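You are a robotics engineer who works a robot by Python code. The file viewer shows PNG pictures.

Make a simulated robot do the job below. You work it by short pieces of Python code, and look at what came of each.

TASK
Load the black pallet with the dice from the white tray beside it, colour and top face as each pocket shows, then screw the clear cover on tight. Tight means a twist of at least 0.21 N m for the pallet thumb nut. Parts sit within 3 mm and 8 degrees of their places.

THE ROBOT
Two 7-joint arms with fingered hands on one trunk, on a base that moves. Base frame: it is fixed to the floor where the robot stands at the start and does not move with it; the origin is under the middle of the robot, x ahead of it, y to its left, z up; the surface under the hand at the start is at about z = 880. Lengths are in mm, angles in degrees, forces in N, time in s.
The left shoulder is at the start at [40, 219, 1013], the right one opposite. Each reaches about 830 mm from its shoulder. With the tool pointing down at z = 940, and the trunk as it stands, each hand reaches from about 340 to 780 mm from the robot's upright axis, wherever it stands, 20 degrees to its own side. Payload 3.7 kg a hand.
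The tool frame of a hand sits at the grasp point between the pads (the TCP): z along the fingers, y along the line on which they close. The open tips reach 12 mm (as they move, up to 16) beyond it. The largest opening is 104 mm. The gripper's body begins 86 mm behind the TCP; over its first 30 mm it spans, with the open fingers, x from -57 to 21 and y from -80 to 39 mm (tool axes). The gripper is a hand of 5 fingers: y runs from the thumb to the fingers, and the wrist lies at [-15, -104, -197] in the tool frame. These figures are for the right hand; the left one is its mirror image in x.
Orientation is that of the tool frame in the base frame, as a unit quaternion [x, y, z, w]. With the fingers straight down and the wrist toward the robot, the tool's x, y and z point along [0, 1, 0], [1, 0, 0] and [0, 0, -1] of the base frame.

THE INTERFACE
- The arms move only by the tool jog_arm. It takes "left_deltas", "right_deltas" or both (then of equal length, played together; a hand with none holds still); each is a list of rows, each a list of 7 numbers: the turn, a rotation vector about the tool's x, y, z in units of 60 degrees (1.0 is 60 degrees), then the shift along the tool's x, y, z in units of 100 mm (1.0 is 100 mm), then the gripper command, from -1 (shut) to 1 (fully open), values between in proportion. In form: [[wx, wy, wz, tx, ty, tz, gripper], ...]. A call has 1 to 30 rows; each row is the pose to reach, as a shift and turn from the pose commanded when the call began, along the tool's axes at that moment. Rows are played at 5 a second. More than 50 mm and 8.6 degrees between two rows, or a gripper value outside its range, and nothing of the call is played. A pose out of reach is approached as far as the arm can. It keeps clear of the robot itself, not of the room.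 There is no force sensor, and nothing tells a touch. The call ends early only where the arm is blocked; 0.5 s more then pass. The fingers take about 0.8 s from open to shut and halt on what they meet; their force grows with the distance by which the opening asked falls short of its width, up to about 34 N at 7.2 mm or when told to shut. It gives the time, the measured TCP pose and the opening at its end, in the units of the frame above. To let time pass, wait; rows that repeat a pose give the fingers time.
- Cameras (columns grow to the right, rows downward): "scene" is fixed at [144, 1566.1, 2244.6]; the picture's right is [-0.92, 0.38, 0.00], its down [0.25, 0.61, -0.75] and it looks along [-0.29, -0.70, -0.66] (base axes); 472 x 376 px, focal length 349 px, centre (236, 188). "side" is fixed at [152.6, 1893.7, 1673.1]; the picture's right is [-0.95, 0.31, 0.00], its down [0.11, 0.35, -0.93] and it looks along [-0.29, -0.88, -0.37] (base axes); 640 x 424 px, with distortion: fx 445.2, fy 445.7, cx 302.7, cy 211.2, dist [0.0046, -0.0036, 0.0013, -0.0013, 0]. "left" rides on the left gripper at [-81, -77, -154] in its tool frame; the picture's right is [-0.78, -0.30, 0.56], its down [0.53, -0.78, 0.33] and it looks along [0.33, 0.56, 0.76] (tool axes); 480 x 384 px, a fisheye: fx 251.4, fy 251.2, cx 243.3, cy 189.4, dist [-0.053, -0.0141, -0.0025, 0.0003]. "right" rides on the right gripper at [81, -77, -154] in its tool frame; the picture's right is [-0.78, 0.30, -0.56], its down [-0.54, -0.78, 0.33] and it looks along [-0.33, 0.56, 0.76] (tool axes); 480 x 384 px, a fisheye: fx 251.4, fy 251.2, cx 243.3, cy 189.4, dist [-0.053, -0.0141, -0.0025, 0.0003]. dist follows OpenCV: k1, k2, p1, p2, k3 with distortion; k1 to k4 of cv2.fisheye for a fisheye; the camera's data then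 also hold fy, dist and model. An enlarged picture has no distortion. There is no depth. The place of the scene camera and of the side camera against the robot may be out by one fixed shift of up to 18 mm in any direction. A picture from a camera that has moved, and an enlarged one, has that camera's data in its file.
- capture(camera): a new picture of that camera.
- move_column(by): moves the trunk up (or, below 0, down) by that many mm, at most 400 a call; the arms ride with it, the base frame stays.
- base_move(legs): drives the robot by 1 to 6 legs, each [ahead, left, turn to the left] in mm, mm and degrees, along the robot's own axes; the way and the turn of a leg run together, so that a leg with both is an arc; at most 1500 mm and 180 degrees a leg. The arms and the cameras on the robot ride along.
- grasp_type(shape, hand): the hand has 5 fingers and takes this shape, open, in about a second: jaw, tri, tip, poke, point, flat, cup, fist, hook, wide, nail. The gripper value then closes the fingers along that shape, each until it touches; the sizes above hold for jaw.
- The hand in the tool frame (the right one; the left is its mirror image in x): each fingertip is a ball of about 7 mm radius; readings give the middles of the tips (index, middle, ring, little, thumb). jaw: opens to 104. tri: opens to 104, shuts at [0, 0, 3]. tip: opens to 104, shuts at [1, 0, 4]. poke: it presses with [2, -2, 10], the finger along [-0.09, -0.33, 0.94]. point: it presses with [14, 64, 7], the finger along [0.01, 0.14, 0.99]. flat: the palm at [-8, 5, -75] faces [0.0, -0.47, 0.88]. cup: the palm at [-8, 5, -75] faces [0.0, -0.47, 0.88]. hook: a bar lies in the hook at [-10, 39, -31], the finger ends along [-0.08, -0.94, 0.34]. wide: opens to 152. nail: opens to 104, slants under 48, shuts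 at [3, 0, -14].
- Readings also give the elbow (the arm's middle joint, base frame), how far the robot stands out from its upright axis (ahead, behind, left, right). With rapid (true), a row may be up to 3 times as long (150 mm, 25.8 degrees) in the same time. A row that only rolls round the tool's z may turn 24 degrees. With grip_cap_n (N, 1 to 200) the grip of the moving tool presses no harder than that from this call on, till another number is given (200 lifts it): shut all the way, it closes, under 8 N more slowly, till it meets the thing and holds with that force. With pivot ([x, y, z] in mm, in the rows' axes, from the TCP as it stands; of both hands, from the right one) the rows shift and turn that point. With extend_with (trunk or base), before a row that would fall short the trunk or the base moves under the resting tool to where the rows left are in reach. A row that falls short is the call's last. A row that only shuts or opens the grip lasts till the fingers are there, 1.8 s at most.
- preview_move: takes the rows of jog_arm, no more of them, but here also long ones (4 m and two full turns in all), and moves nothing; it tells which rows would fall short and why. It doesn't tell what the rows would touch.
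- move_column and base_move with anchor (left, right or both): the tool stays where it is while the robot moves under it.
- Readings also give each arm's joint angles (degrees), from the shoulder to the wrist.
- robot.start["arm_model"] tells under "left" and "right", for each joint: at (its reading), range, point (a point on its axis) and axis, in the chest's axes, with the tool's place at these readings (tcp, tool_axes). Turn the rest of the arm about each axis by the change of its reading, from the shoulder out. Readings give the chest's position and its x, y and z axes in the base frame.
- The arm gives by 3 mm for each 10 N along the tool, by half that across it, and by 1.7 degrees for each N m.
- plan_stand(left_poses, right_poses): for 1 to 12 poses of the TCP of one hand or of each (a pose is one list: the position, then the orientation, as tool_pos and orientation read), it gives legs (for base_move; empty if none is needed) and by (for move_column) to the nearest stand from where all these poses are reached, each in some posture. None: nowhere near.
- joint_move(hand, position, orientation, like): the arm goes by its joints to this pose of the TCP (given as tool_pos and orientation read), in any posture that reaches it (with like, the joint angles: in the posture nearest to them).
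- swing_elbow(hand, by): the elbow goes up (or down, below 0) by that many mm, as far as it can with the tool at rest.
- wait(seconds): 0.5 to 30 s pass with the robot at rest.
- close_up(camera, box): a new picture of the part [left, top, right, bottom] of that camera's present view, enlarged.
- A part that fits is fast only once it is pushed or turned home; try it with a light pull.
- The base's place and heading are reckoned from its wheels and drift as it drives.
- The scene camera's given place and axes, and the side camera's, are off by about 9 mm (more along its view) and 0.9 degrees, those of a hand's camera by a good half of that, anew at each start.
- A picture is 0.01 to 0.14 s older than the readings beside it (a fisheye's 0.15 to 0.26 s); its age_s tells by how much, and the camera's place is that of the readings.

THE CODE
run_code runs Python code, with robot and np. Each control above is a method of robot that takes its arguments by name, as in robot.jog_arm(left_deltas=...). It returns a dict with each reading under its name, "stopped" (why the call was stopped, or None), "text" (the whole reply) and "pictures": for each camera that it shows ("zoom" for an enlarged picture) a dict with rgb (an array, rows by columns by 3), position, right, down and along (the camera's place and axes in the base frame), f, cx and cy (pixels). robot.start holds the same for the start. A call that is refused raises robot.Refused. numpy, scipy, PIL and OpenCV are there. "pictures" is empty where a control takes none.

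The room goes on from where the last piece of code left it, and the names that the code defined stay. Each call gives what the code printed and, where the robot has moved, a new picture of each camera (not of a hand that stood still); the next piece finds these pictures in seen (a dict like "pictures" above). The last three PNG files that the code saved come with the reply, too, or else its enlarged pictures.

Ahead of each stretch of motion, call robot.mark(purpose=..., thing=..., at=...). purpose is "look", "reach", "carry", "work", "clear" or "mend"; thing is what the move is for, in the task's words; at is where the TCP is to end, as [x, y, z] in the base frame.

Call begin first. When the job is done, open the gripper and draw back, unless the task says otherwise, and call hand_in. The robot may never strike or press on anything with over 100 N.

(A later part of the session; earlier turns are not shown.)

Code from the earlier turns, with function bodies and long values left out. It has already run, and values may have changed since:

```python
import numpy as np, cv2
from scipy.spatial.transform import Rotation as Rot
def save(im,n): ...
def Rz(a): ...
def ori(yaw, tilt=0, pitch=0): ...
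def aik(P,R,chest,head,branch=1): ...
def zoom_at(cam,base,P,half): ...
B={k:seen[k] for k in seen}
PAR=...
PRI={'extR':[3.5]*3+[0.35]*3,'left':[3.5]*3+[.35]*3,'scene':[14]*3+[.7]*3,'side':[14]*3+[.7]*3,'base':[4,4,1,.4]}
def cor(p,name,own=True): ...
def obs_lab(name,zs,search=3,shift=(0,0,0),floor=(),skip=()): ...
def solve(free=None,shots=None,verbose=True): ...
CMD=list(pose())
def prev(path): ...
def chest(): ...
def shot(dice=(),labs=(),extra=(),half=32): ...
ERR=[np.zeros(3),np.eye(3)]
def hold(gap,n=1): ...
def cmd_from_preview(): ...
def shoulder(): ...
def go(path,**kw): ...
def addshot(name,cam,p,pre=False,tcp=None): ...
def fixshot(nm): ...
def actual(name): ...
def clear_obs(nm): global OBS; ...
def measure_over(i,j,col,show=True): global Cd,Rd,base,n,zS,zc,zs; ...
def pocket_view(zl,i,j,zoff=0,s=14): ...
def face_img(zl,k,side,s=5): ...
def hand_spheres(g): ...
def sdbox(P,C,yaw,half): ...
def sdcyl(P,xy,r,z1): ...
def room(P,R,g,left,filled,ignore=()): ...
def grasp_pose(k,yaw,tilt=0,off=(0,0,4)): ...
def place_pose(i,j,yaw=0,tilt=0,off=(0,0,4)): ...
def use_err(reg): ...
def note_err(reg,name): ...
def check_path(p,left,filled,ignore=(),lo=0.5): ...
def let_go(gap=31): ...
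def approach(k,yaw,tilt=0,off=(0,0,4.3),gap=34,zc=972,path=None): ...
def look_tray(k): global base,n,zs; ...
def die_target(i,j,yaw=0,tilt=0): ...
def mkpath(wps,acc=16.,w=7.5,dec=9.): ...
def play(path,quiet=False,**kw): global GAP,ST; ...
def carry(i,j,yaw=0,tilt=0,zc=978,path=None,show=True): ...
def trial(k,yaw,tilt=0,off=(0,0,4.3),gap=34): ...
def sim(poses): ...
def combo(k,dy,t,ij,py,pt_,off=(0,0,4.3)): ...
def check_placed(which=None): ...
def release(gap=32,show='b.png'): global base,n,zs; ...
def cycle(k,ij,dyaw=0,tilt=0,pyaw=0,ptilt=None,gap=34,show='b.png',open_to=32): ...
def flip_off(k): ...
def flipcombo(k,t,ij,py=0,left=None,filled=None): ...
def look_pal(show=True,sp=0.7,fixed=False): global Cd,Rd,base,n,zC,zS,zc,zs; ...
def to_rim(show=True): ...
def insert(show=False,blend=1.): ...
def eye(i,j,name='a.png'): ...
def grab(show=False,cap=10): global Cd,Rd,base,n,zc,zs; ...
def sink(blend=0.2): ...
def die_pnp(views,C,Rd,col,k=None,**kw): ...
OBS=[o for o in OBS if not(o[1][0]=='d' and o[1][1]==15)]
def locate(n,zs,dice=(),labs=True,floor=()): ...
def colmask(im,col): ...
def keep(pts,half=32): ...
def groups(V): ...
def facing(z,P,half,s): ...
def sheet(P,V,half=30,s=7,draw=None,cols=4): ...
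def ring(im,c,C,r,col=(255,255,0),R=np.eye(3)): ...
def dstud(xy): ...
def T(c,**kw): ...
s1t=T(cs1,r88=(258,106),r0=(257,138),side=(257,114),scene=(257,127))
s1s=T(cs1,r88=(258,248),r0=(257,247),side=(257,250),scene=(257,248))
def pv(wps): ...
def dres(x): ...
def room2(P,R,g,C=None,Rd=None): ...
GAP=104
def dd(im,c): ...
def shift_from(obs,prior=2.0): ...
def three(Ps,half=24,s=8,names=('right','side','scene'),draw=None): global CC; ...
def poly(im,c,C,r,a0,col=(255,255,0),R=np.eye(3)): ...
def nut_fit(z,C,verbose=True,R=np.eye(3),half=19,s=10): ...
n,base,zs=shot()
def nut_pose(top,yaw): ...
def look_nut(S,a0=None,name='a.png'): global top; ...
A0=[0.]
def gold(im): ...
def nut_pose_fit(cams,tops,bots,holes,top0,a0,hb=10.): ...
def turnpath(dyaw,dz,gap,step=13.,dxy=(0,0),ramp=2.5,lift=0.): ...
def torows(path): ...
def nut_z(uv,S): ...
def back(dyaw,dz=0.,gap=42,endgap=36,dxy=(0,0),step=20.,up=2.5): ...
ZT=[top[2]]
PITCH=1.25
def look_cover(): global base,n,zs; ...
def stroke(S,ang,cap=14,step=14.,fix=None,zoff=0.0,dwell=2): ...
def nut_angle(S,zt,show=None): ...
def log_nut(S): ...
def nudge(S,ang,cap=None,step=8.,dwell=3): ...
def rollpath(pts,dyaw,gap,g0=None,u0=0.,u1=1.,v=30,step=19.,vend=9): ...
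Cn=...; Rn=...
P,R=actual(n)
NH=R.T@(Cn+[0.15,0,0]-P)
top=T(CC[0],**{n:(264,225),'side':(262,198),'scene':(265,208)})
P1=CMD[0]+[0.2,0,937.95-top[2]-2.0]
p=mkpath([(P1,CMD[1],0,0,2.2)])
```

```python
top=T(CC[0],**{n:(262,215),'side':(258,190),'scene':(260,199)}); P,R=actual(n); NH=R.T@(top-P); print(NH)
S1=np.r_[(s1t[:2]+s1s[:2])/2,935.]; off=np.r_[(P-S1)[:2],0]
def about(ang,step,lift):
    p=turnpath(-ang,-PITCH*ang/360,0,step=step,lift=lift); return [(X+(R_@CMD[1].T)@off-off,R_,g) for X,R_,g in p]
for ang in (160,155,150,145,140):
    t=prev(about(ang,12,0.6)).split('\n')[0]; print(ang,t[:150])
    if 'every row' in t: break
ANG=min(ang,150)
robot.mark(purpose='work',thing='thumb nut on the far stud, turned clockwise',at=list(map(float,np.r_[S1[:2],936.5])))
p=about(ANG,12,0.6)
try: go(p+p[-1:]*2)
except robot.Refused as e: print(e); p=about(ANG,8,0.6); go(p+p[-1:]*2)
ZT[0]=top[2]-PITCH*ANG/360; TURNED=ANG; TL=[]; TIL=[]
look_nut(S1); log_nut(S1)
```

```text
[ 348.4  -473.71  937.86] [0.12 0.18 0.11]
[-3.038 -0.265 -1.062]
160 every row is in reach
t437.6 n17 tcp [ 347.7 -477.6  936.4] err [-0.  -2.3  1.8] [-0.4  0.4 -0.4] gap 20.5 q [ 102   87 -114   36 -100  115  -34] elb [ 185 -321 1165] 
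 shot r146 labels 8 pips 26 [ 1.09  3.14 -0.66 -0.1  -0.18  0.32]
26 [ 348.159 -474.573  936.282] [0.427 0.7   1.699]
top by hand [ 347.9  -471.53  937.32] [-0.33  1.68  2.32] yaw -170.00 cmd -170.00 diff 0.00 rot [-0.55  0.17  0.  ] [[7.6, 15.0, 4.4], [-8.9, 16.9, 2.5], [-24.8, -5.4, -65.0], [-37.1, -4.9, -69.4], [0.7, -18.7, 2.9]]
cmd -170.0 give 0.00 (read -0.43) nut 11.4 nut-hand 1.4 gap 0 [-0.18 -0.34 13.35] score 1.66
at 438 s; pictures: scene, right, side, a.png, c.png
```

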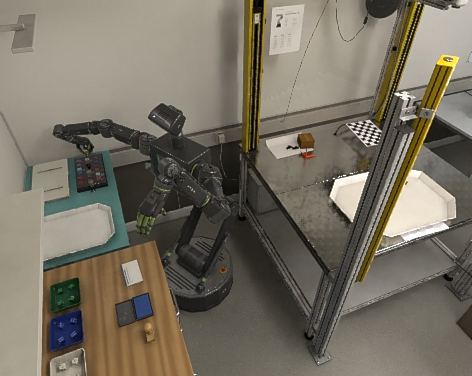

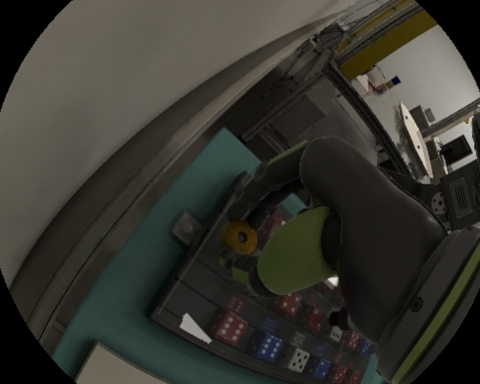

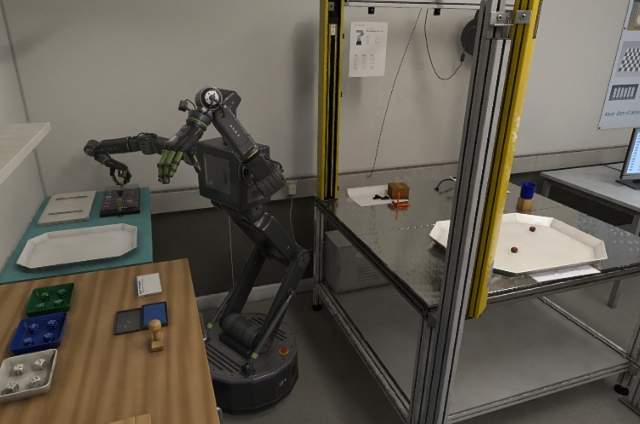

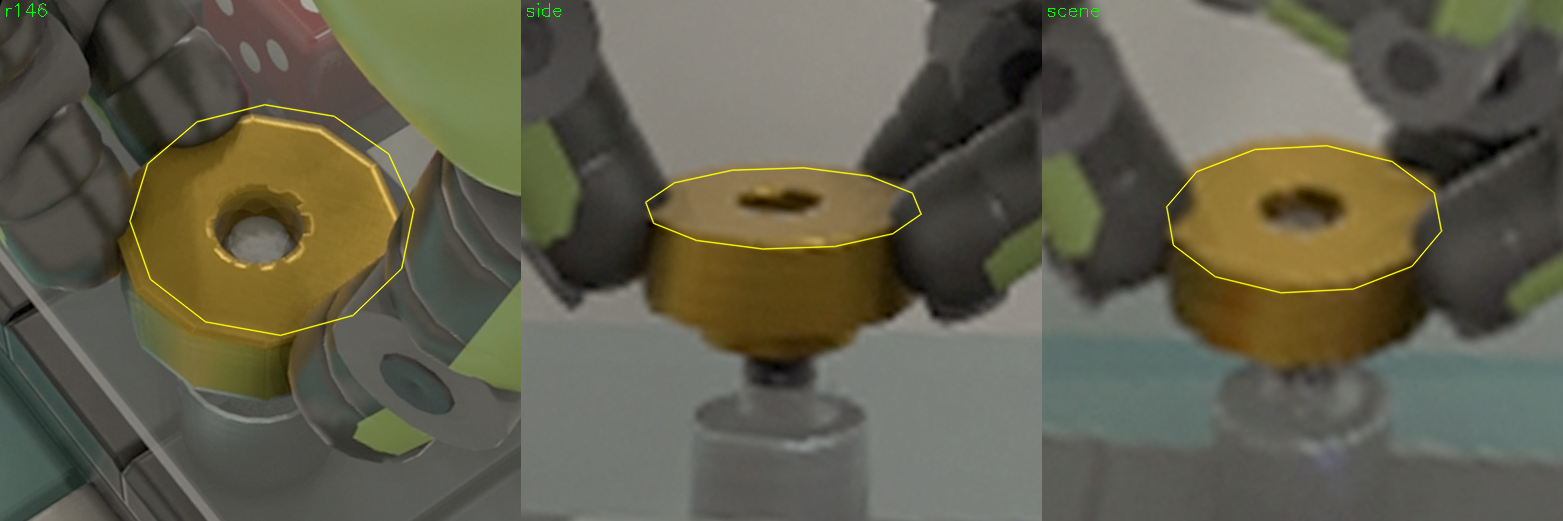

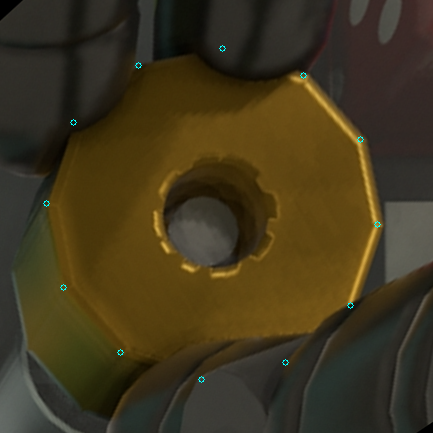

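```python
def side_top(S,zt):
    """height of the nut's top from the side camera: the rim's far edge and near edge"""
    P=np.r_[S[:2],zt]; im,c=facing(cor(zoom_at('side',B['side'],P,14),'side'),P,20,10); return im,c
def cycle1(S,ang=150,cap=14,err=(0.25,0.1,1.0),zoff=0.4):
    C0=[CMD[0].copy(),CMD[1].copy()]; tgt=np.r_[S[:2],ZT[0]-zoff]-err
    pb=back(ANG,dz=tgt[2]-CMD[0][2],dxy=tgt[:2]-CMD[0][:2],gap=40,endgap=34,up=2.)
    CMD[0],CMD[1]=pb[-1][0],pb[-1][1]
    try: pt_=hold(0)+turnpath(-ang,-PITCH*ang/360,0,step=14)
    finally: CMD[0],CMD[1]=C0
    p=pb+pt_; assert len(p)<=30,len(p)
    go(p,grip_cap_n=cap); ZT[0]-=PITCH*ang/360
SH_=[]
def after(S):
    global TURNED
    look_cover(); log_nut(S); im,c=side_top(S,ZT[0]); im=im.copy(); poly(im,c,np.r_[S[:2],ZT[0]],13.9,TL[-1][3]); cv2.putText(im,'%d'%TURNED,(4,16),0,.6,(0,255,0),1); SH_.append(im); save(np.hstack(SH_[-4:]),'a.png')
    P,R=actual(n); e=P-np.r_[S[:2],ZT[0]]; print(' turned',TURNED,'hand-nut',e.round(1)); return e
ZT[0]=937.5
for i in range(4):
    cycle1(S1); TURNED+=150; e=after(S1)
    if np.abs(e).max()>3 or TL[-1][2]>0.15: break
```

```text
t445.5 n27 tcp [ 348.1 -475.   936.7] err [ 0.1 -1.7  1.1] [-0.3  0.4 -0.4] gap 20.8 q [  95   87 -105   37 -102  116  -33] elb [ 181 -319 1161] 
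 loose fit 28 [ 2.2   2.42  0.73 -0.01 -0.26  0.93]
28 [ 348.676 -472.962  936.308] [0.701 0.338 0.729]
cmd -170.0 give 0.62 (read -0.43) nut 16.2 nut-hand 5.6 gap 0 [-0.04 -0.47 13.35] score 1.81
 turned 300 hand-nut [ 0.5  0.2 -0.7]
t448.4 n27 tcp [ 350.1 -473.5  936.6] err [ 2.1 -0.2  1.5] [0.2 0.1 7.2] gap 40.6 q [  96   90 -104   44 -106  115  -37] elb [ 170 -328 1162] 
time: 448.4
left_tool_pos: [94.0, 634.2, 1288.7]
left_orientation: [0.5, 0.866, -0.002, 0.0]
left_finger_gap: 103.8
left_shape: jaw
left_fingertips: [[-5.7, 57.7, 3.0], [10.7, 59.3, 4.2], [28.9, 60.2, 0.3], [43.9, 56.4, -18.7], [0.9, -58.2, 1.9]]
left_joint angles: [106.9, 49.2, -46.8, 83.5, 72.5, -115.2, 25.5]
left_elbow: [-164.6, 615.1, 1242.0]
right_tool_pos: [350.1, -473.5, 936.6]
right_orientation: [0.805, -0.593, -0.002, -0.001]
right_finger_gap: 40.6
right_shape: tri
right_fingertips: [[8.8, 27.2, 3.9], [-8.2, 28.0, 4.5], [-25.0, -7.0, -54.8], [-35.7, -8.8, -62.1], [0.0, -27.8, 3.3]]
right_joint angles: [96.0, 89.8, -103.8, 44.1, -105.7, 115.3, -37.1]
right_elbow: [170.5, -327.9, 1161.5]
right hand out of reach, approached as far as the arm can: row 3 (row 3: joint 3, 6 at its end (1 is at the shoulder); short by 1.0 mm and 7.0 degrees)
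right joints allow a turn about the tool's z of: [10.0, 0.0]
trunk travel left (down, up): [-401.0, 71.0]
robot x, y, heading: [-152.0, 102.9, 30.0]
stands out: [554.0, 344.0, 524.0, 817.0]
chest position: [-150.1, 103.4, 1162.5]
chest axes: [[0.866, 0.5001, -0.0009], [-0.5001, 0.866, 0.0014], [0.0015, -0.0007, 1.0]]
Traceback (most recent call last):
  File "code159", line 19, in <module>
    cycle1(S1); TURNED+=150; e=after(S1)
    ~~~~~~^^^^
  File "code159", line 11, in cycle1
    go(p,grip_cap_n=cap); ZT[0]-=PITCH*ang/360
    ~~^^^^^^^^^^^^^^^^^^
  File "code26", line 8, in go
    return play(path,**kw)
  File "code42", line 22, in play
    print(r['text']); CMD[0],CMD[1],_=cmd_from_preview(); raise RuntimeError('stopped')
                                                          ^^^^^^^^^^^^^^^^^^^^^^^^^^^^^
RuntimeError: stopped
at 448 s; pictures: scene, right, side, c.png, a.png
```

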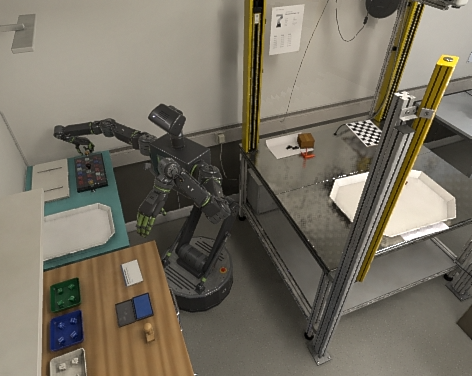

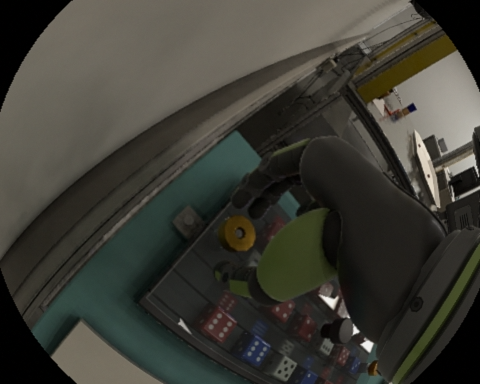

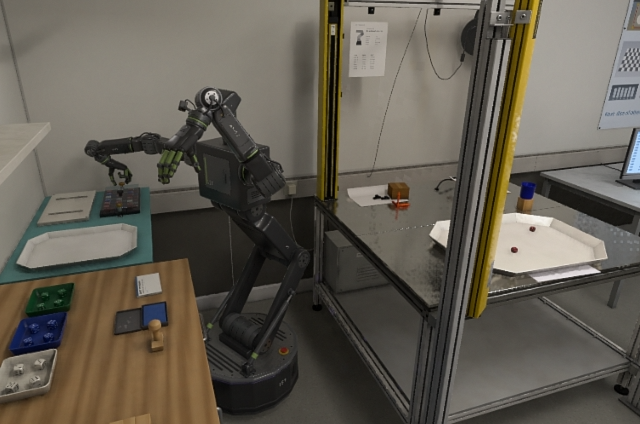

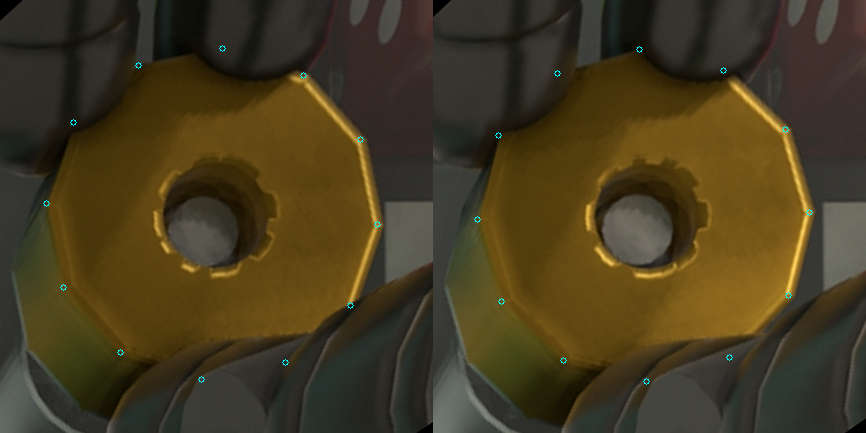

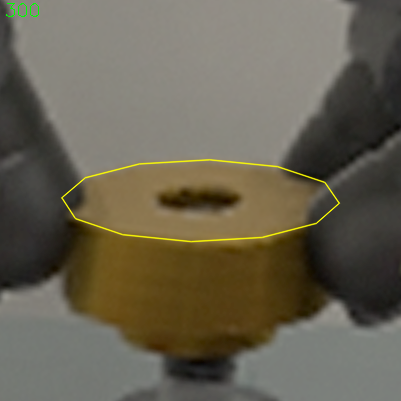

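```python
print(CMD[0],np.degrees(np.arctan2(CMD[1][1,1],CMD[1][0,1])),Rot.from_matrix(CMD[1]@ori(-162.8).T).as_rotvec(degrees=True),GAP); GAP=40
for yaw in (-15,-20,-60,-100,-130,-150,-170):
    Q,m,E,Wr=aik(np.r_[S1[:2],935],ori(yaw),chest(),30); s=''
    v=Wr-shoulder(); side=(E[:,0]-shoulder()[0])*v[1]-(E[:,1]-shoulder()[1])*v[0]>0
    for ez in (1100,1160,1200,1240,1280,1320):
        k=np.where(side)[0]; i=k[np.argmin(np.abs(E[k,2]-ez))]
        s+=' | %d: q6 %d q7 %d m %d'%(E[i,2],Q[i,5],Q[i,6],m[i])
    print(yaw,s)
```

```text
[ 349.108 -473.861  937.006] -162.76765089430563 [0.095 0.079 0.032] 0
-15  | 1098: q6 60 q7 -177 m -5 | 1153: q6 49 q7 -175 m -3 | 1194: q6 40 q7 -175 m -3 | 1244: q6 29 q7 -178 m -6 | 1278: q6 21 q7 172 m 0 | 1320: q6 14 q7 129 m 19
-20  | 1097: q6 61 q7 -169 m 2 | 1153: q6 49 q7 -166 m 5 | 1195: q6 41 q7 -164 m 7 | 1234: q6 32 q7 -165 m 6 | 1280: q6 20 q7 -171 m 0 | 1316: q6 11 q7 160 m 11
-60  | 1094: q6 80 q7 -118 m 20 | 1153: q6 70 q7 -109 m 22 | 1198: q6 63 q7 -104 m 23 | 1240: q6 54 q7 -98 m 23 | 1278: q6 46 q7 -94 m 22 | 1319: q6 34 q7 -87 m 20
-100  | 1099: q6 104 q7 -82 m 10 | 1153: q6 96 q7 -74 m 18 | 1193: q6 89 q7 -70 m 25 | 1244: q6 78 q7 -65 m 33 | 1277: q6 70 q7 -63 m 30 | 1319: q6 55 q7 -62 m 24
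-130  | 1096: q6 118 q7 -62 m -3 | 1163: q6 107 q7 -53 m 7 | 1196: q6 100 q7 -50 m 14 | 1237: q6 90 q7 -48 m 24 | 1277: q6 78 q7 -49 m 33 | 1307: q6 61 q7 -59 m 20
-150  | 1098: q6 124 q7 -50 m -9 | 1160: q6 113 q7 -41 m 1 | 1202: q6 103 q7 -39 m 11 | 1238: q6 93 q7 -40 m 21 | 1274: q6 77 q7 -51 m 25 | 1274: q6 77 q7 -51 m 25
-170  | 1100: q6 128 q7 -42 m -13 | 1161: q6 115 q7 -32 m 0 | 1201: q6 104 q7 -33 m 10 | 1229: q6 93 q7 -43 m 16 | 1229: q6 93 q7 -43 m 16 | 1229: q6 93 q7 -43 m 16
at 448 s; pictures: none, as the robot has not moved
```

```python
robot.mark(purpose='mend',thing='elbow raised for the strokes on the far thumb nut',at=list(map(float,CMD[0])))
r=robot.swing_elbow(hand='right',by=45); ST=r; print(r['stopped'],r['right_elbow'],r['right_joint angles'],r['right_tool_pos'])
c=cmd_from_preview(); yw=np.degrees(np.arctan2(c[1][1,1],c[1][0,1])); print(c[0],yw,Rot.from_matrix(c[1]@ori(yw).T).as_rotvec(degrees=True),c[2])
CMD[0],CMD[1]=c[0],ori(yw); ERR[0]=np.array([0.5,0.5,1.]); look_cover(); log_nut(S1)
```

```text
None [167.0, -328.4, 1160.0] [96.1, 90.0, -103.7, 44.4, -105.8, 115.4, -37.0] [349.2, -474.0, 936.6]
[ 349.108 -473.861  937.006] -162.76765089430563 [ 0.095  0.079 -0.   ] 1.2509407330588829
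 shot r148 labels 9 pips 31 [-0.21  1.83 -0.61  0.02  0.04 -0.04]
31 [ 349.714 -471.244  937.077] [0.606 2.616 0.071]
cmd -162.8 give 0.01 (read 0.01) nut 15.7 nut-hand 28.5 gap 40 [ 0.07 -0.32 13.49] score 2.46
at 449 s; pictures: scene, side, c.png
```

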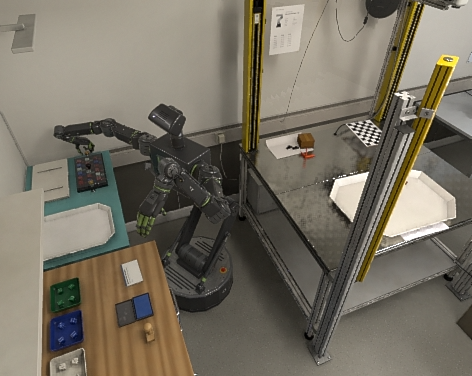

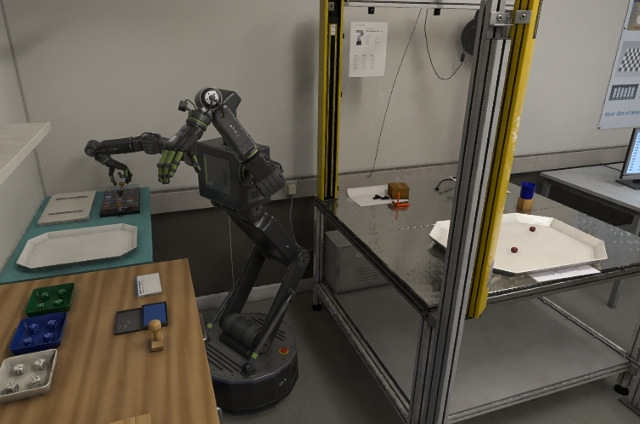

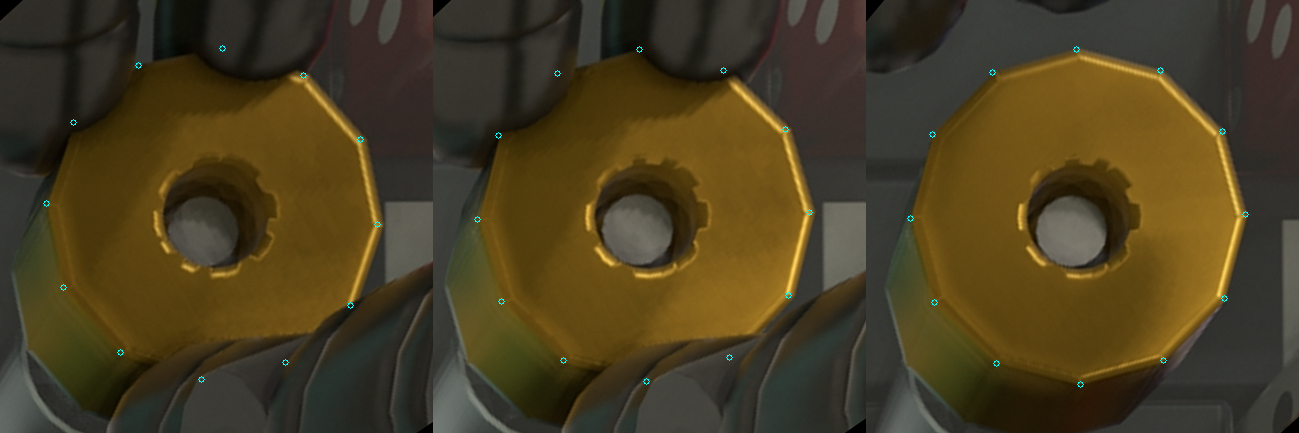

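```python
print(r['text'][-900:])
for dz in (0,40,60):
  print('trunk +',dz)
  for yaw in (-20,-100,-140,-155,-163,-170,-180):
    res=aik(np.r_[S1[:2],934],ori(yaw),chest()+[0,0,dz],30)
    if res is None: print(yaw,None); continue
    Q,m,E,Wr=res; v=Wr-shoulder(); side=(E[:,0]-shoulder()[0])*v[1]-(E[:,1]-shoulder()[1])*v[0]>0; k=np.where(side)[0]; s=''
    for ez in (-60,0):
        i=k[np.argmin(np.abs(E[k,2]-shoulder()[2]-dz-ez))]; s+=' | %d: %s'%(E[i,2],Q[i].round().astype(int))
    print(yaw,s)
```

```text
: jaw
left_fingertips: [[-5.7, 57.7, 3.0], [10.7, 59.3, 4.2], [28.9, 60.2, 0.3], [43.9, 56.4, -18.7], [0.9, -58.2, 1.9]]
left_joint angles: [106.9, 49.2, -46.8, 83.5, 72.5, -115.2, 25.5]
left_elbow: [-164.6, 615.1, 1242.0]
right_tool_pos: [349.2, -474.0, 936.6]
right_orientation: [0.805, -0.593, -0.002, -0.001]
right_finger_gap: 40.6
right_shape: tri
right_fingertips: [[8.8, 27.2, 3.9], [-8.2, 28.0, 4.5], [-25.0, -7.0, -54.8], [-35.7, -8.8, -62.1], [0.0, -27.8, 3.3]]
right_joint angles: [96.1, 90.0, -103.7, 44.4, -105.8, 115.4, -37.0]
right_elbow: [167.0, -328.4, 1160.0]
right hand out of reach, approached as far as the arm can: row 1
trunk travel left (down, up): [-401.0, 71.0]
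robot x, y, heading: [-152.0, 102.9, 30.0]
stands out: [554.0, 344.0, 524.0, 817.0]
chest position: [-150.2, 103.4, 1162.5]
chest axes: [[0.866, 0.5001, -0.0009], [-0.5001, 0.866, 0.0013], [0.0014, -0.0007, 1.0]]
trunk + 0
-20  | 1097: [ 109  131  -97   90 -109   61 -170] | 1166: [  88  129  -96   90  -98   47 -166]
-100  | 1098: [ 121  114 -110   88 -140  105  -83] | 1166: [  87  111  -94   88 -124   94  -73]
-140  | 1101: [ -32   76   46   65 -137  121  -56] | 1161: [  89   98  -96   65 -113  110  -47]
-155  | 1102: [ -10   78   29   53 -138  125  -47] | 1166: [  66   93  -77   53 -105  112  -39]
-163  | 1102: [   5   78   18   46 -140  127  -44] | 1163: [  20   91  -31   46 -103  114  -35]
-170  | 1100: [  20   76   11   39 -147  128  -42] | 1160: [  96   88 -106   39 -101  116  -33]
-180  | 1103: [  43   71   16   26 -177  128  -44] | 1161: [  96   82 -115   26  -91  116  -30]
trunk + 40
-20  | 1144: [ 106  131 -104   89 -108   52 -168] | 1198: [  90  128 -103   89  -99   41 -164]
-100  | 1144: [ 117  114 -116   86 -136   97  -77] | 1197: [  90  110 -103   86 -125   89  -69]
-140  | 1140: [ -34   76   40   63 -130  114  -51] | 1199: [  87   97 -103   63 -108  103  -44]
-155  | 1145: [ -14   79   20   51 -126  117  -42] | 1200: [ 63  92 -82  51 -99 105 -37]
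-163  | 1142: [   3   78    8   44 -128  119  -39] | 1200: [ 118   88 -141   44  -93  106  -34]
-170  | 1142: [  17   77   -3   36 -130  120  -37] | 1203: [ 108   84 -139   36  -83  106  -32]
-180  | 1143: [  40   73   -5   21 -150  121  -38] | 1202: [-80 110 -10  21 -23 101 -39]
trunk + 60
-20  | 1167: [ 105  130 -108   88 -107   47 -167] | 1220: [  89  127 -107   88  -99   36 -163]
-100  | 1167: [ 115  113 -119   85 -135   94  -74] | 1219: [  88  109 -106   85 -123   85  -67]
-140  | 1160: [ -33   76   35   62 -127  111  -49] | 1226: [  67   95  -91   62 -102   97  -43]
-155  | 1163: [ -12   79   13   50 -123  113  -41] | 1222: [-21  92  -7  50 -93 100 -37]
-163  | 1165: [   5   79   -3   42 -120  114  -37] | 1225: [-63  95  28  42 -82 100 -34]
-170  | 1163: [  20   78  -14   34 -123  116  -36] | 1221: [ 104   81 -147   34  -72  100  -33]
-180  | 1162: [  44   72  -13   16 -146  117  -38] | 1198: [-93 110   2  16 -23 102 -39]
at 449 s; pictures: none, as the robot has not moved
```

```python
robot.mark(purpose='mend',thing='trunk raised for the strokes on the far thumb nut',at=list(map(float,CMD[0])))
r=robot.move_column(by=35,anchor='right'); ST=r; print(r['stopped'],r['right_elbow'],r['right_joint angles'],r['right_tool_pos'],r['chest position'],[l for l in r['text'].split('\n') if 'reach' in l or 'allow' in l or 'short' in l])
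c=cmd_from_preview(); yw=np.degrees(np.arctan2(c[1][1,1],c[1][0,1])); print(c[0],yw,Rot.from_matrix(c[1]@ori(yw).T).as_rotvec(degrees=True),c[2])
CMD[0],CMD[1]=c[0],ori(yw); look_cover(); log_nut(S1)
```

```text
None [167.0, -328.4, 1160.0] [96.1, 90.0, -103.7, 44.4, -105.8, 115.4, -37.0] [349.2, -474.1, 936.6] [-150.2, 103.4, 1162.5] ['right hand out of reach, approached as far as the arm can: row 1']
[ 349.108 -473.861  937.006] -162.76765089430563 [ 0.095  0.079 -0.   ] 1.2509407330588829
 shot r149 labels 9 pips 30 [-0.    0.64  0.24 -0.03 -0.02 -0.16]
30 [ 349.705 -471.379  937.052] [0.596 2.482 0.046]
cmd -162.8 give -0.02 (read 0.01) nut 15.5 nut-hand 28.3 gap 40 [ 0.02 -0.38 13.48] score 2.46
at 449 s; pictures: scene, side, c.png
```

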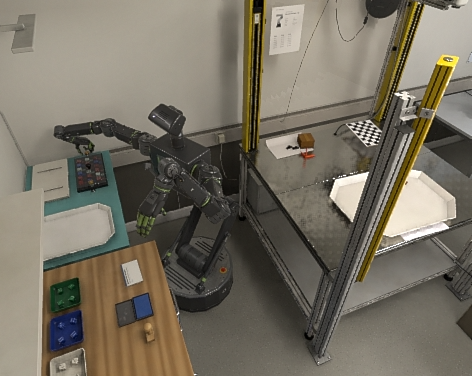

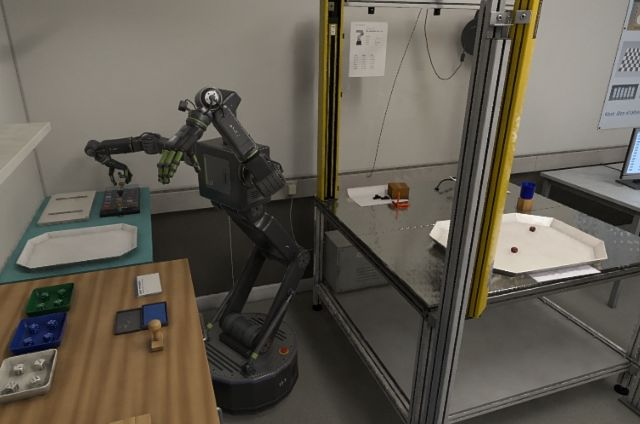

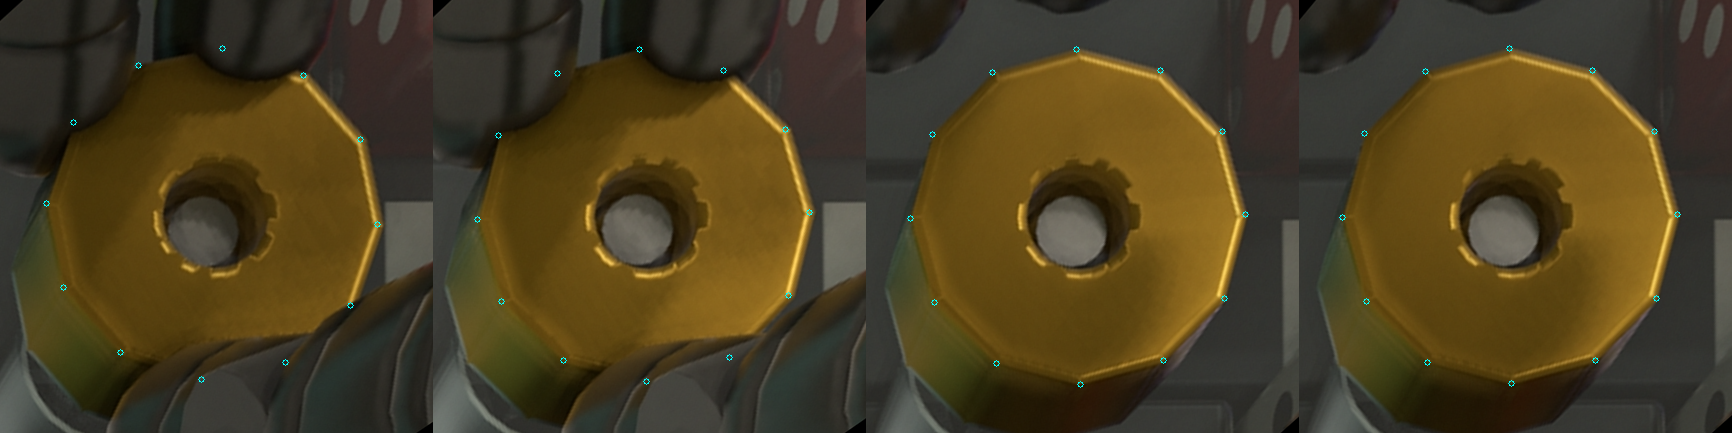

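```python
def pv2(p): return robot.preview_move(right_deltas=torows(p))['text'].split('\n')[0][:200]
print('ccw',pv2(turnpath(142,0,40,step=16)))
print('ccw slow',pv2(turnpath(30,0,40,step=3)))
print('cw',pv2(turnpath(-7,0,40,step=3)))
print('down',pv2([(CMD[0]-[0,0,d],CMD[1],40) for d in(5,15,25,35)]))
print('down+ccw',pv2([(CMD[0]-[0,0,35*min(1,(i+1)/6)],Rz(8*i)@CMD[1],40) for i in range(18)]))
print('up',pv2([(CMD[0]+[0,0,d],CMD[1],40) for d in(2,5)]))
```

```text
ccw every row is in reach
ccw slow every row is in reach
cw every row is in reach
down every row is in reach
down+ccw every row is in reach
up right hand would fall short: row 2 (row 2: joint 6 at its end (1 is at the shoulder); short by 5.0 mm and 0.0 degrees; another posture of the arm reaches the last pose; with extend_with the robot look
at 449 s; pictures: scene, side
```

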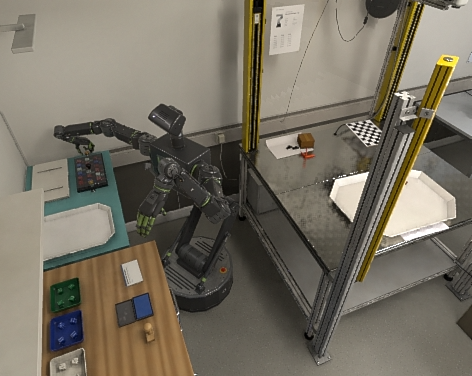

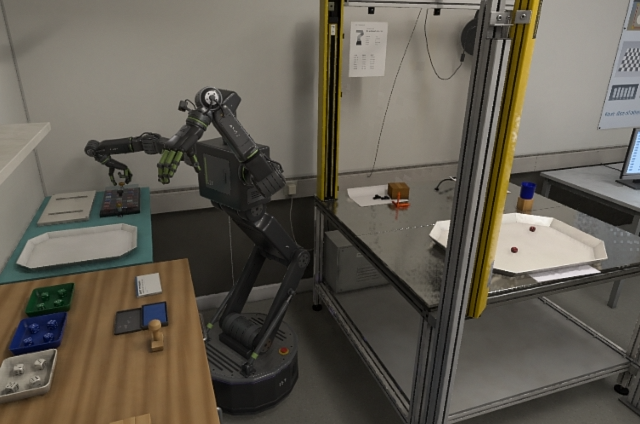

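```python
robot.mark(purpose='work',thing='thumb nut on the far stud, hand turned back for the next stroke',at=list(map(float,np.r_[S1[:2],936.6])))
tgt=np.r_[S1[:2],ZT[0]-0.2]-[0.25,0.1,0.8]; print(ZT,tgt-CMD[0])
p=turnpath(-24-yw,tgt[2]-CMD[0][2],40,step=18,dxy=tgt[:2]-CMD[0][:2],ramp=3); go(p)
r=robot.move_column(by=35,anchor='right'); ST=r; print(r['stopped'],r['right_elbow'],r['right_joint angles'],r['right_tool_pos'],r['chest position'],[l for l in r['text'].split('\n') if 'reach' in l or 'allow' in l or 'short' in l])
c=cmd_from_preview(); yw=np.degrees(np.arctan2(c[1][1,1],c[1][0,1])); print(c[0],CMD[0],yw,Rot.from_matrix(c[1]@ori(yw).T).as_rotvec(degrees=True),c[2])
ERR[0]=np.array([0.3,0,1.]); look_cover(); log_nut(S1)
```

```text
[936.9791666666666] [-1.133  0.56  -1.027]
t452.5 n11 tcp [ 348.3 -471.5  936.2] err [0.3 1.8 0.2] [0.3 0.  0.1] gap 40.6 q [  94  130  -96   91 -104   52 -160] elb [ -41 -381 1145] 
None [-37.9, -379.8, 1176.2] [96.5, 129.3, -102.6, 89.8, -106.3, 47.0, -159.3] [348.0, -471.5, 935.7] [-151.8, 104.4, 1199.6] []
[ 347.967 -472.747  936.407] [ 347.975 -473.3    935.979] -23.997086209558514 [ 0.101  0.075 -0.   ] 1.091047758029049
 shot r150 labels 11 pips 41 [ 0.24  0.82  0.06 -0.02  0.17 -0.03]
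41 [ 348.151 -472.095  935.733] [ 0.176  1.205 -0.246]
cmd -24.0 give 0.08 (read 0.08) nut 14.4 nut-hand 8.4 gap 40 [-0.08 -0.17 13.56] score 2.86
at 454 s; pictures: scene, right, left, side, c.png
```

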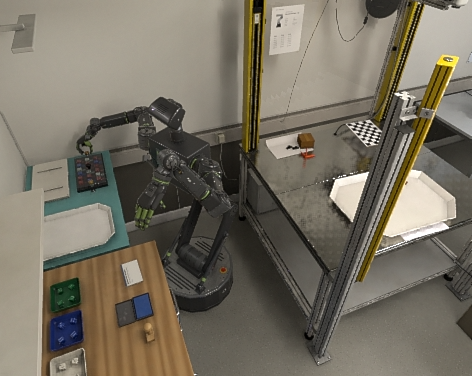

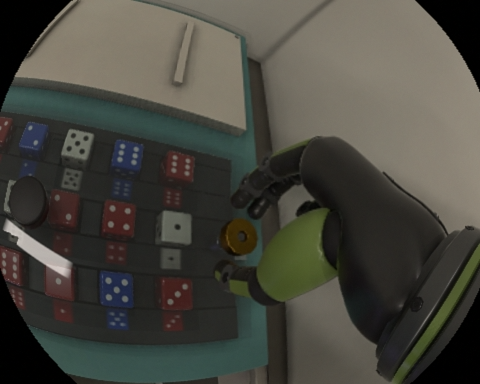

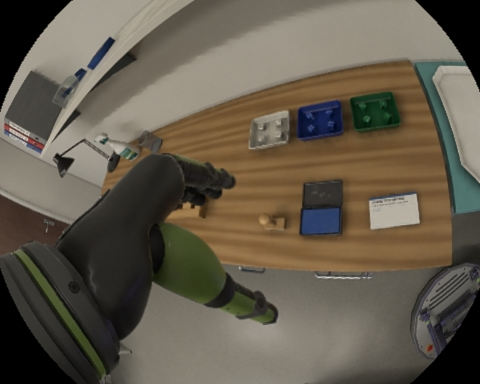

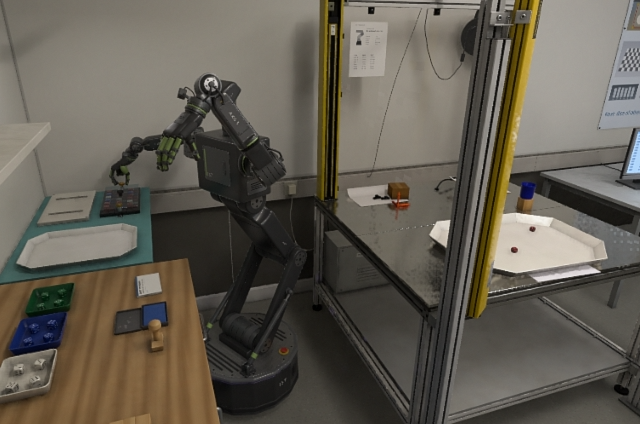

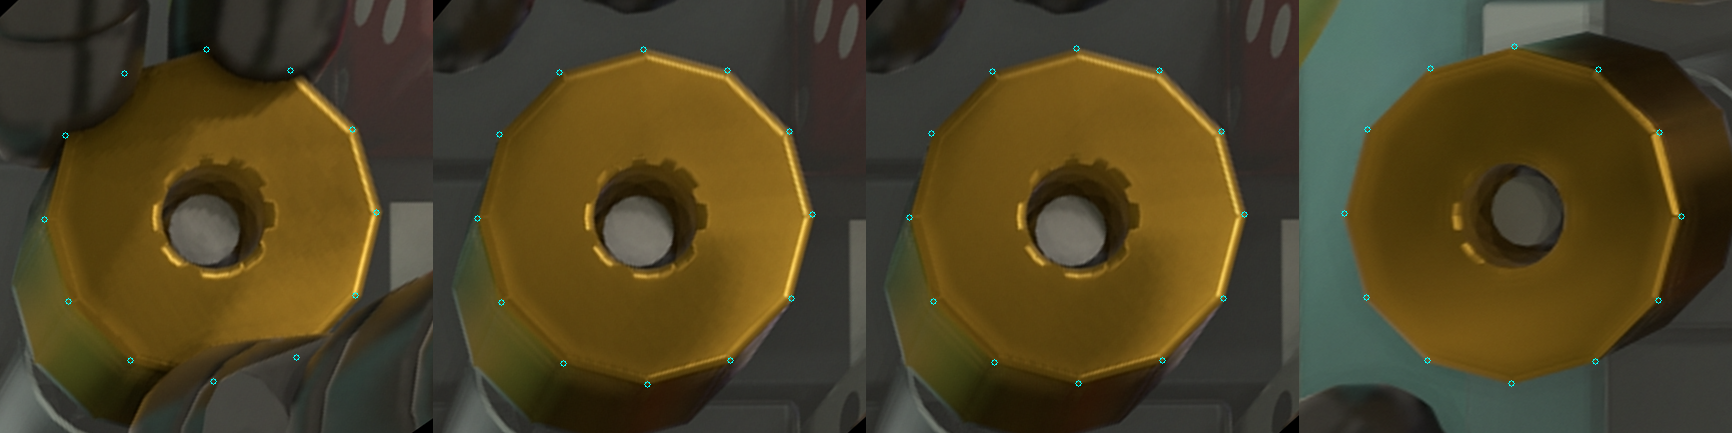

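```python
robot.mark(purpose='work',thing='thumb nut on the far stud, turned clockwise',at=list(map(float,np.r_[S1[:2],935.5])))
stroke(S1,144,zoff=0.5,dwell=0); TURNED+=144; e=after(S1); print([l for l in ST['text'].split('\n') if 'allow' in l])
```

```text
centre by [ 0.07 -1.11  0.75]
t455.8 n2 tcp [ 348.8 -472.   936.4] err [ 0.8  2.4 -0.3] [0.3 0.  0.1] gap 18.7 q [  96  129 -102   90 -106   47 -160] elb [ -38 -380 1176] 
t458.8 n13 tcp [ 348.4 -475.   936.5] err [ 0.4 -0.6  0.3] [ 0.   0.6 -0.2] gap 18.7 q [  95   86 -117   37  -92  109  -34] elb [ 185 -317 1194] 
 loose fit 27 [ 1.05  1.99 -0.02 -0.22 -0.28  0.87]
27 [ 348.455 -473.531  935.975] [ 0.406  0.875 -0.25 ]
cmd -168.0 give 0.64 (read -0.23) nut 25.2 nut-hand 12.5 gap 0 [-0.04 -0.34 13.42] score 1.73
 turned 444 hand-nut [ 0.2 -0.3 -0.5]
["right joints allow a turn about the tool's z of: [10.0, -150.0]"]
at 459 s; pictures: scene, right, side, c.png, a.png
```

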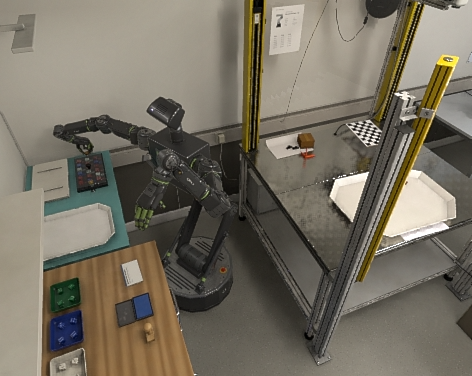

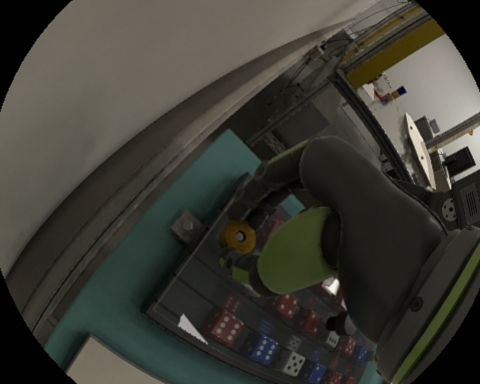

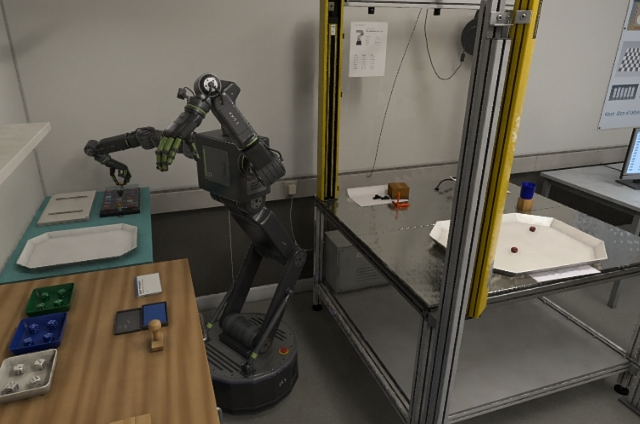

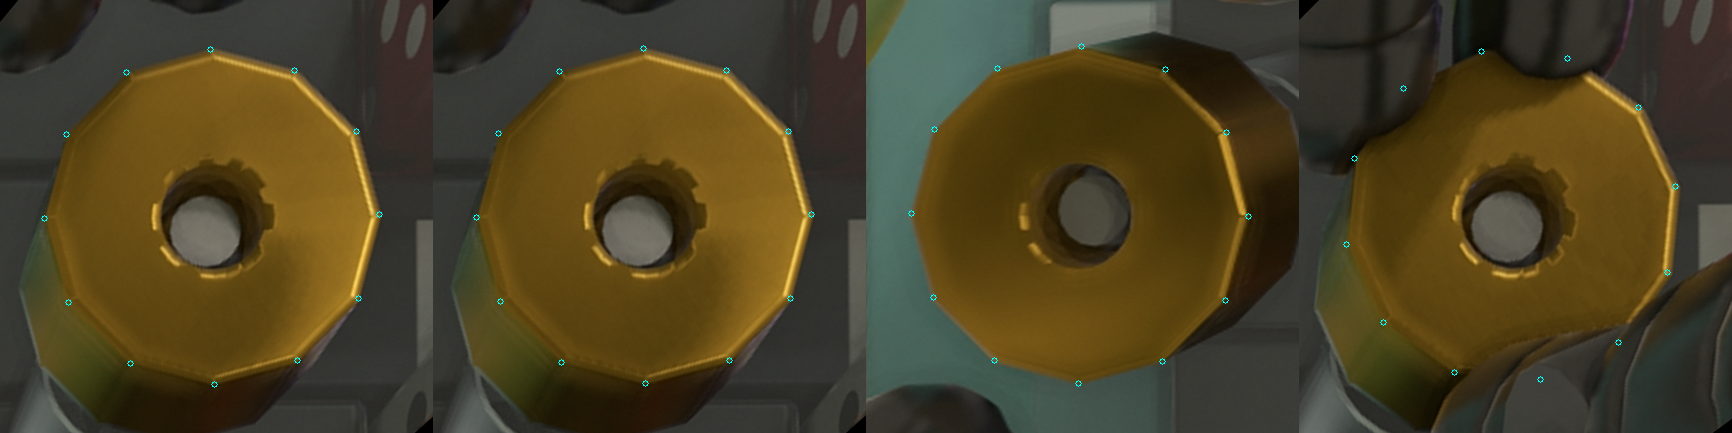

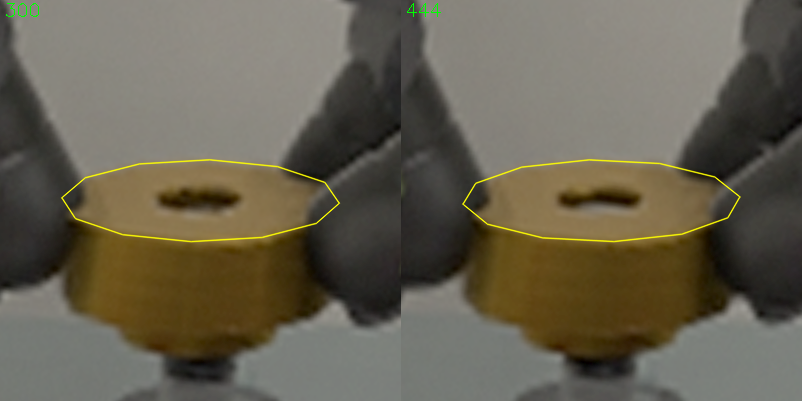

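```python
ANG=148; E1=np.array([0.3,0.9,-0.1])
for i in range(4):
    cycle1(S1,148,err=E1); TURNED+=148; e=after(S1)
    if np.abs(e).max()>3 or TL[-1][2]>0.15: break
```

```text
t466.0 n27 tcp [ 348.3 -475.2  938. ] err [ 0.4 -1.1  2.3] [-0.3  0.1 -0.4] gap 18.7 q [  96   86 -117   38  -92  109  -33] elb [ 185 -318 1197] 
 shot r152 labels 4 pips 10 [ 0.1  -5.01  1.67  0.43 -0.35 -0.11]
10 [ 348.236 -480.357  938.048] [ 0.311 -6.256  2.383]
cmd -168.0 give -0.55 (read -0.39) nut 4.8 nut-hand 23.4 gap 0 [ 0.51  0.53 13.13] score 0.68
 turned 592 hand-nut [ 0.  -7.2  2.1]
at 466 s; pictures: scene, side, c.png, a.png
```

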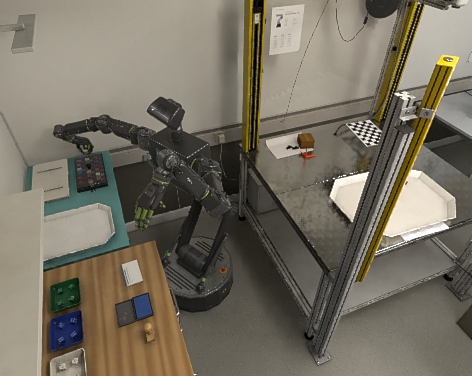

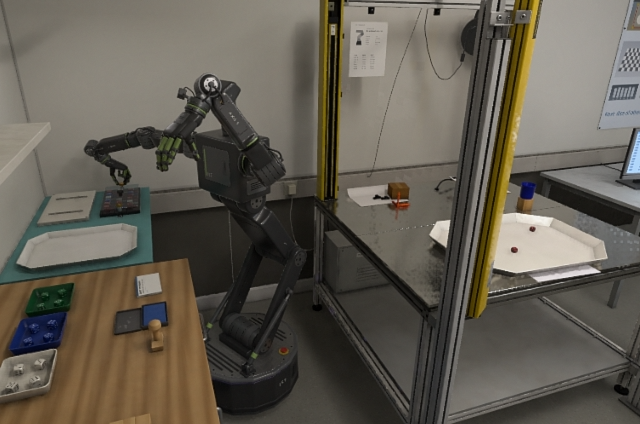

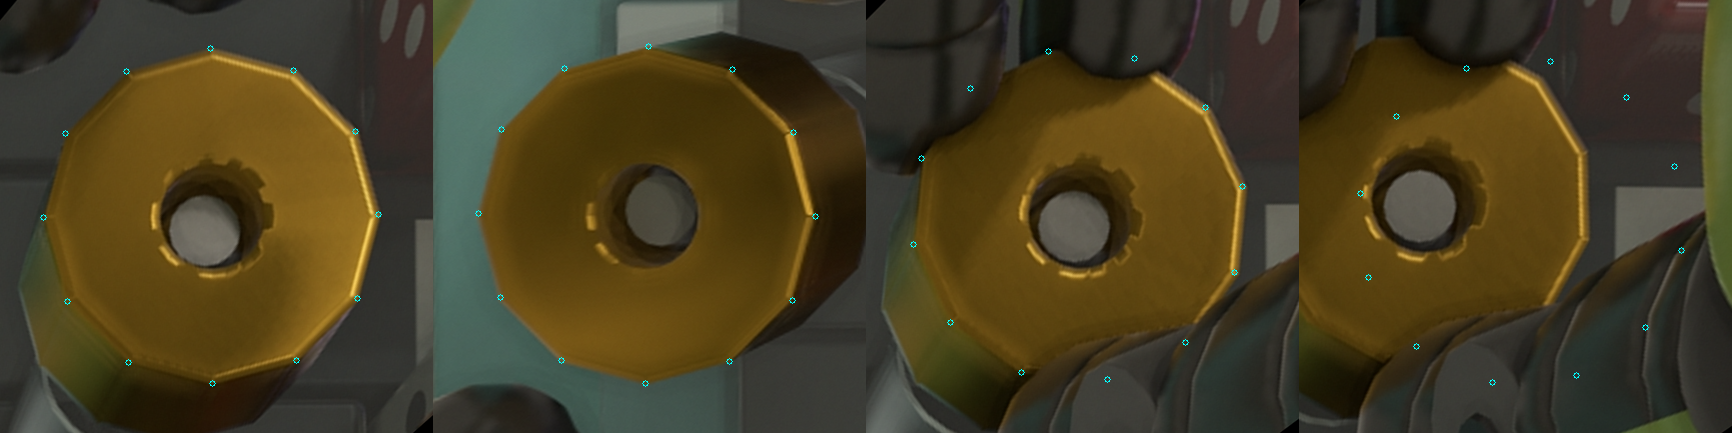

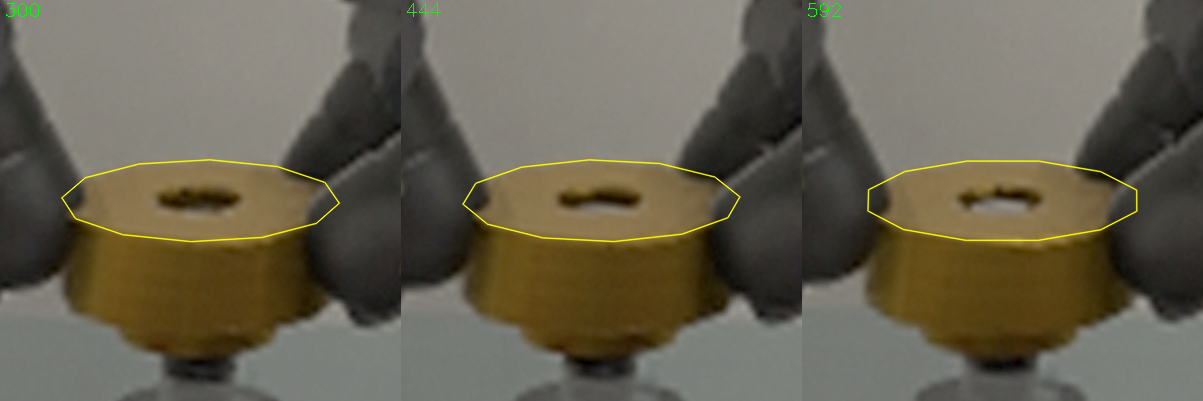

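```python
def look_cover():
    global n,base,zs
    n,base,zs=shot(labs=[(i,j) for i in range(3) for j in range(6)]); best=(0,np.zeros(6))
    for g in ([1,1,0,0,0,0],[1,2,0,-.1,-.2,.8],[0,0,0,0,0,-.8]):
        PAR['s_'+n]=np.array(g,float); PRI['s_'+n]=[1.5]*3+[.5]*3; k=0
        for search in (4.,2.,1.5):
            clear_obs(n); obs_lab(n,zs,search=search); k=sum(o[0]==n for o in OBS)
            if k<3: break
            solve(free=['s_'+n],shots=[n],verbose=0)
        if k>best[0]: best=(k,PAR['s_'+n].copy())
        if k>=26: break
    PAR['s_'+n]=best[1]; print(' pips',best[0],best[1].round(2),'tcp',actual(n)[0].round(1),'act-cmd',(actual(n)[0]-CMD[0]).round(1))
SH_.pop(); TIL.pop(); TL.pop(); after(S1)
for i in range(4):
    cycle1(S1,148,err=E1+[0,0,0.4]); TURNED+=148; e=after(S1)
    if np.abs(e).max()>3 or TL[-1][2]>0.15: break
```

```text
pips 27 [ 0.67  2.95  0.26  0.24 -0.15  1.09] tcp [ 348.8 -472.4  936.6] act-cmd [0.9 1.7 1. ]
cmd -168.0 give 0.65 (read -0.39) nut 1.7 nut-hand 19.0 gap 0 [-0.04 -0.32 13.45] score 1.67
 turned 592 hand-nut [0.6 0.8 0.7]
t473.4 n27 tcp [ 346.5 -475.6  936.1] err [-1.4 -1.5  1.3] [-0.4  0.3 -0.1] gap 19.1 q [  97   86 -118   38  -93  109  -33] elb [ 185 -320 1190] 
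 pips 27 [ 2.07  3.42 -0.09  0.07 -0.27  1.08] tcp [ 348.1 -473.1  935.7] act-cmd [0.2 1.  0.9]
cmd -168.0 give 1.08 (read -0.14) nut 7.1 nut-hand 24.0 gap 0 [ 0.02 -0.54 13.39] score 1.66
 turned 740 hand-nut [-0.1  0.1  0.2]
t481.3 n27 tcp [ 348.4 -475.6  935.8] err [ 0.5 -1.5  1.6] [-0.1  0.2 -0.4] gap 19.5 q [  98   86 -119   38  -92  109  -33] elb [ 187 -317 1194] 
 pips 27 [ 0.28  2.   -0.56  0.06  0.21  0.14] tcp [ 348.4 -472.7  935. ] act-cmd [0.5 1.4 0.8]
cmd -168.0 give -0.20 (read -0.39) nut 12.3 nut-hand 0.5 gap 0 [ 0.05 -0.34 13.49] score 1.74
 turned 888 hand-nut [0.2 0.5 0.1]
t488.8 n27 tcp [ 348.3 -475.2  935.4] err [ 0.4 -1.1  1.7] [-0.4  0.3 -0.4] gap 21.5 q [ 100   86 -123   38  -91  108  -33] elb [ 185 -319 1196] 
 pips 27 [ 0.84  3.28 -0.39  0.38 -0.31  1.62] tcp [ 348.2 -472.4  934.6] act-cmd [0.3 1.7 0.9]
cmd -168.0 give 1.41 (read -0.39) nut 19.2 nut-hand 5.8 gap 0 [-0.09 -0.45 13.43] score 1.69
 turned 1036 hand-nut [0.  0.8 0.2]
t496.6 n27 tcp [ 347.4 -476.5  933.9] err [-0.5 -2.4  0.7] [-0.2  0.3 -0.1] gap 20.1 q [  98   86 -121   37  -91  108  -34] elb [ 185 -318 1194] 
 pips 27 [0.23 2.59 0.35 0.08 0.05 1.38] tcp [ 348.3 -473.3  934.2] act-cmd [0.4 0.8 1. ]
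cmd -168.0 give 1.29 (read -0.14) nut 26.4 nut-hand 13.1 gap 0 [-0.17 -0.4  13.41] score 1.73
 turned 1184 hand-nut [ 0.1 -0.1  0.3]
at 497 s; pictures: scene, side, c.png, a.png
```

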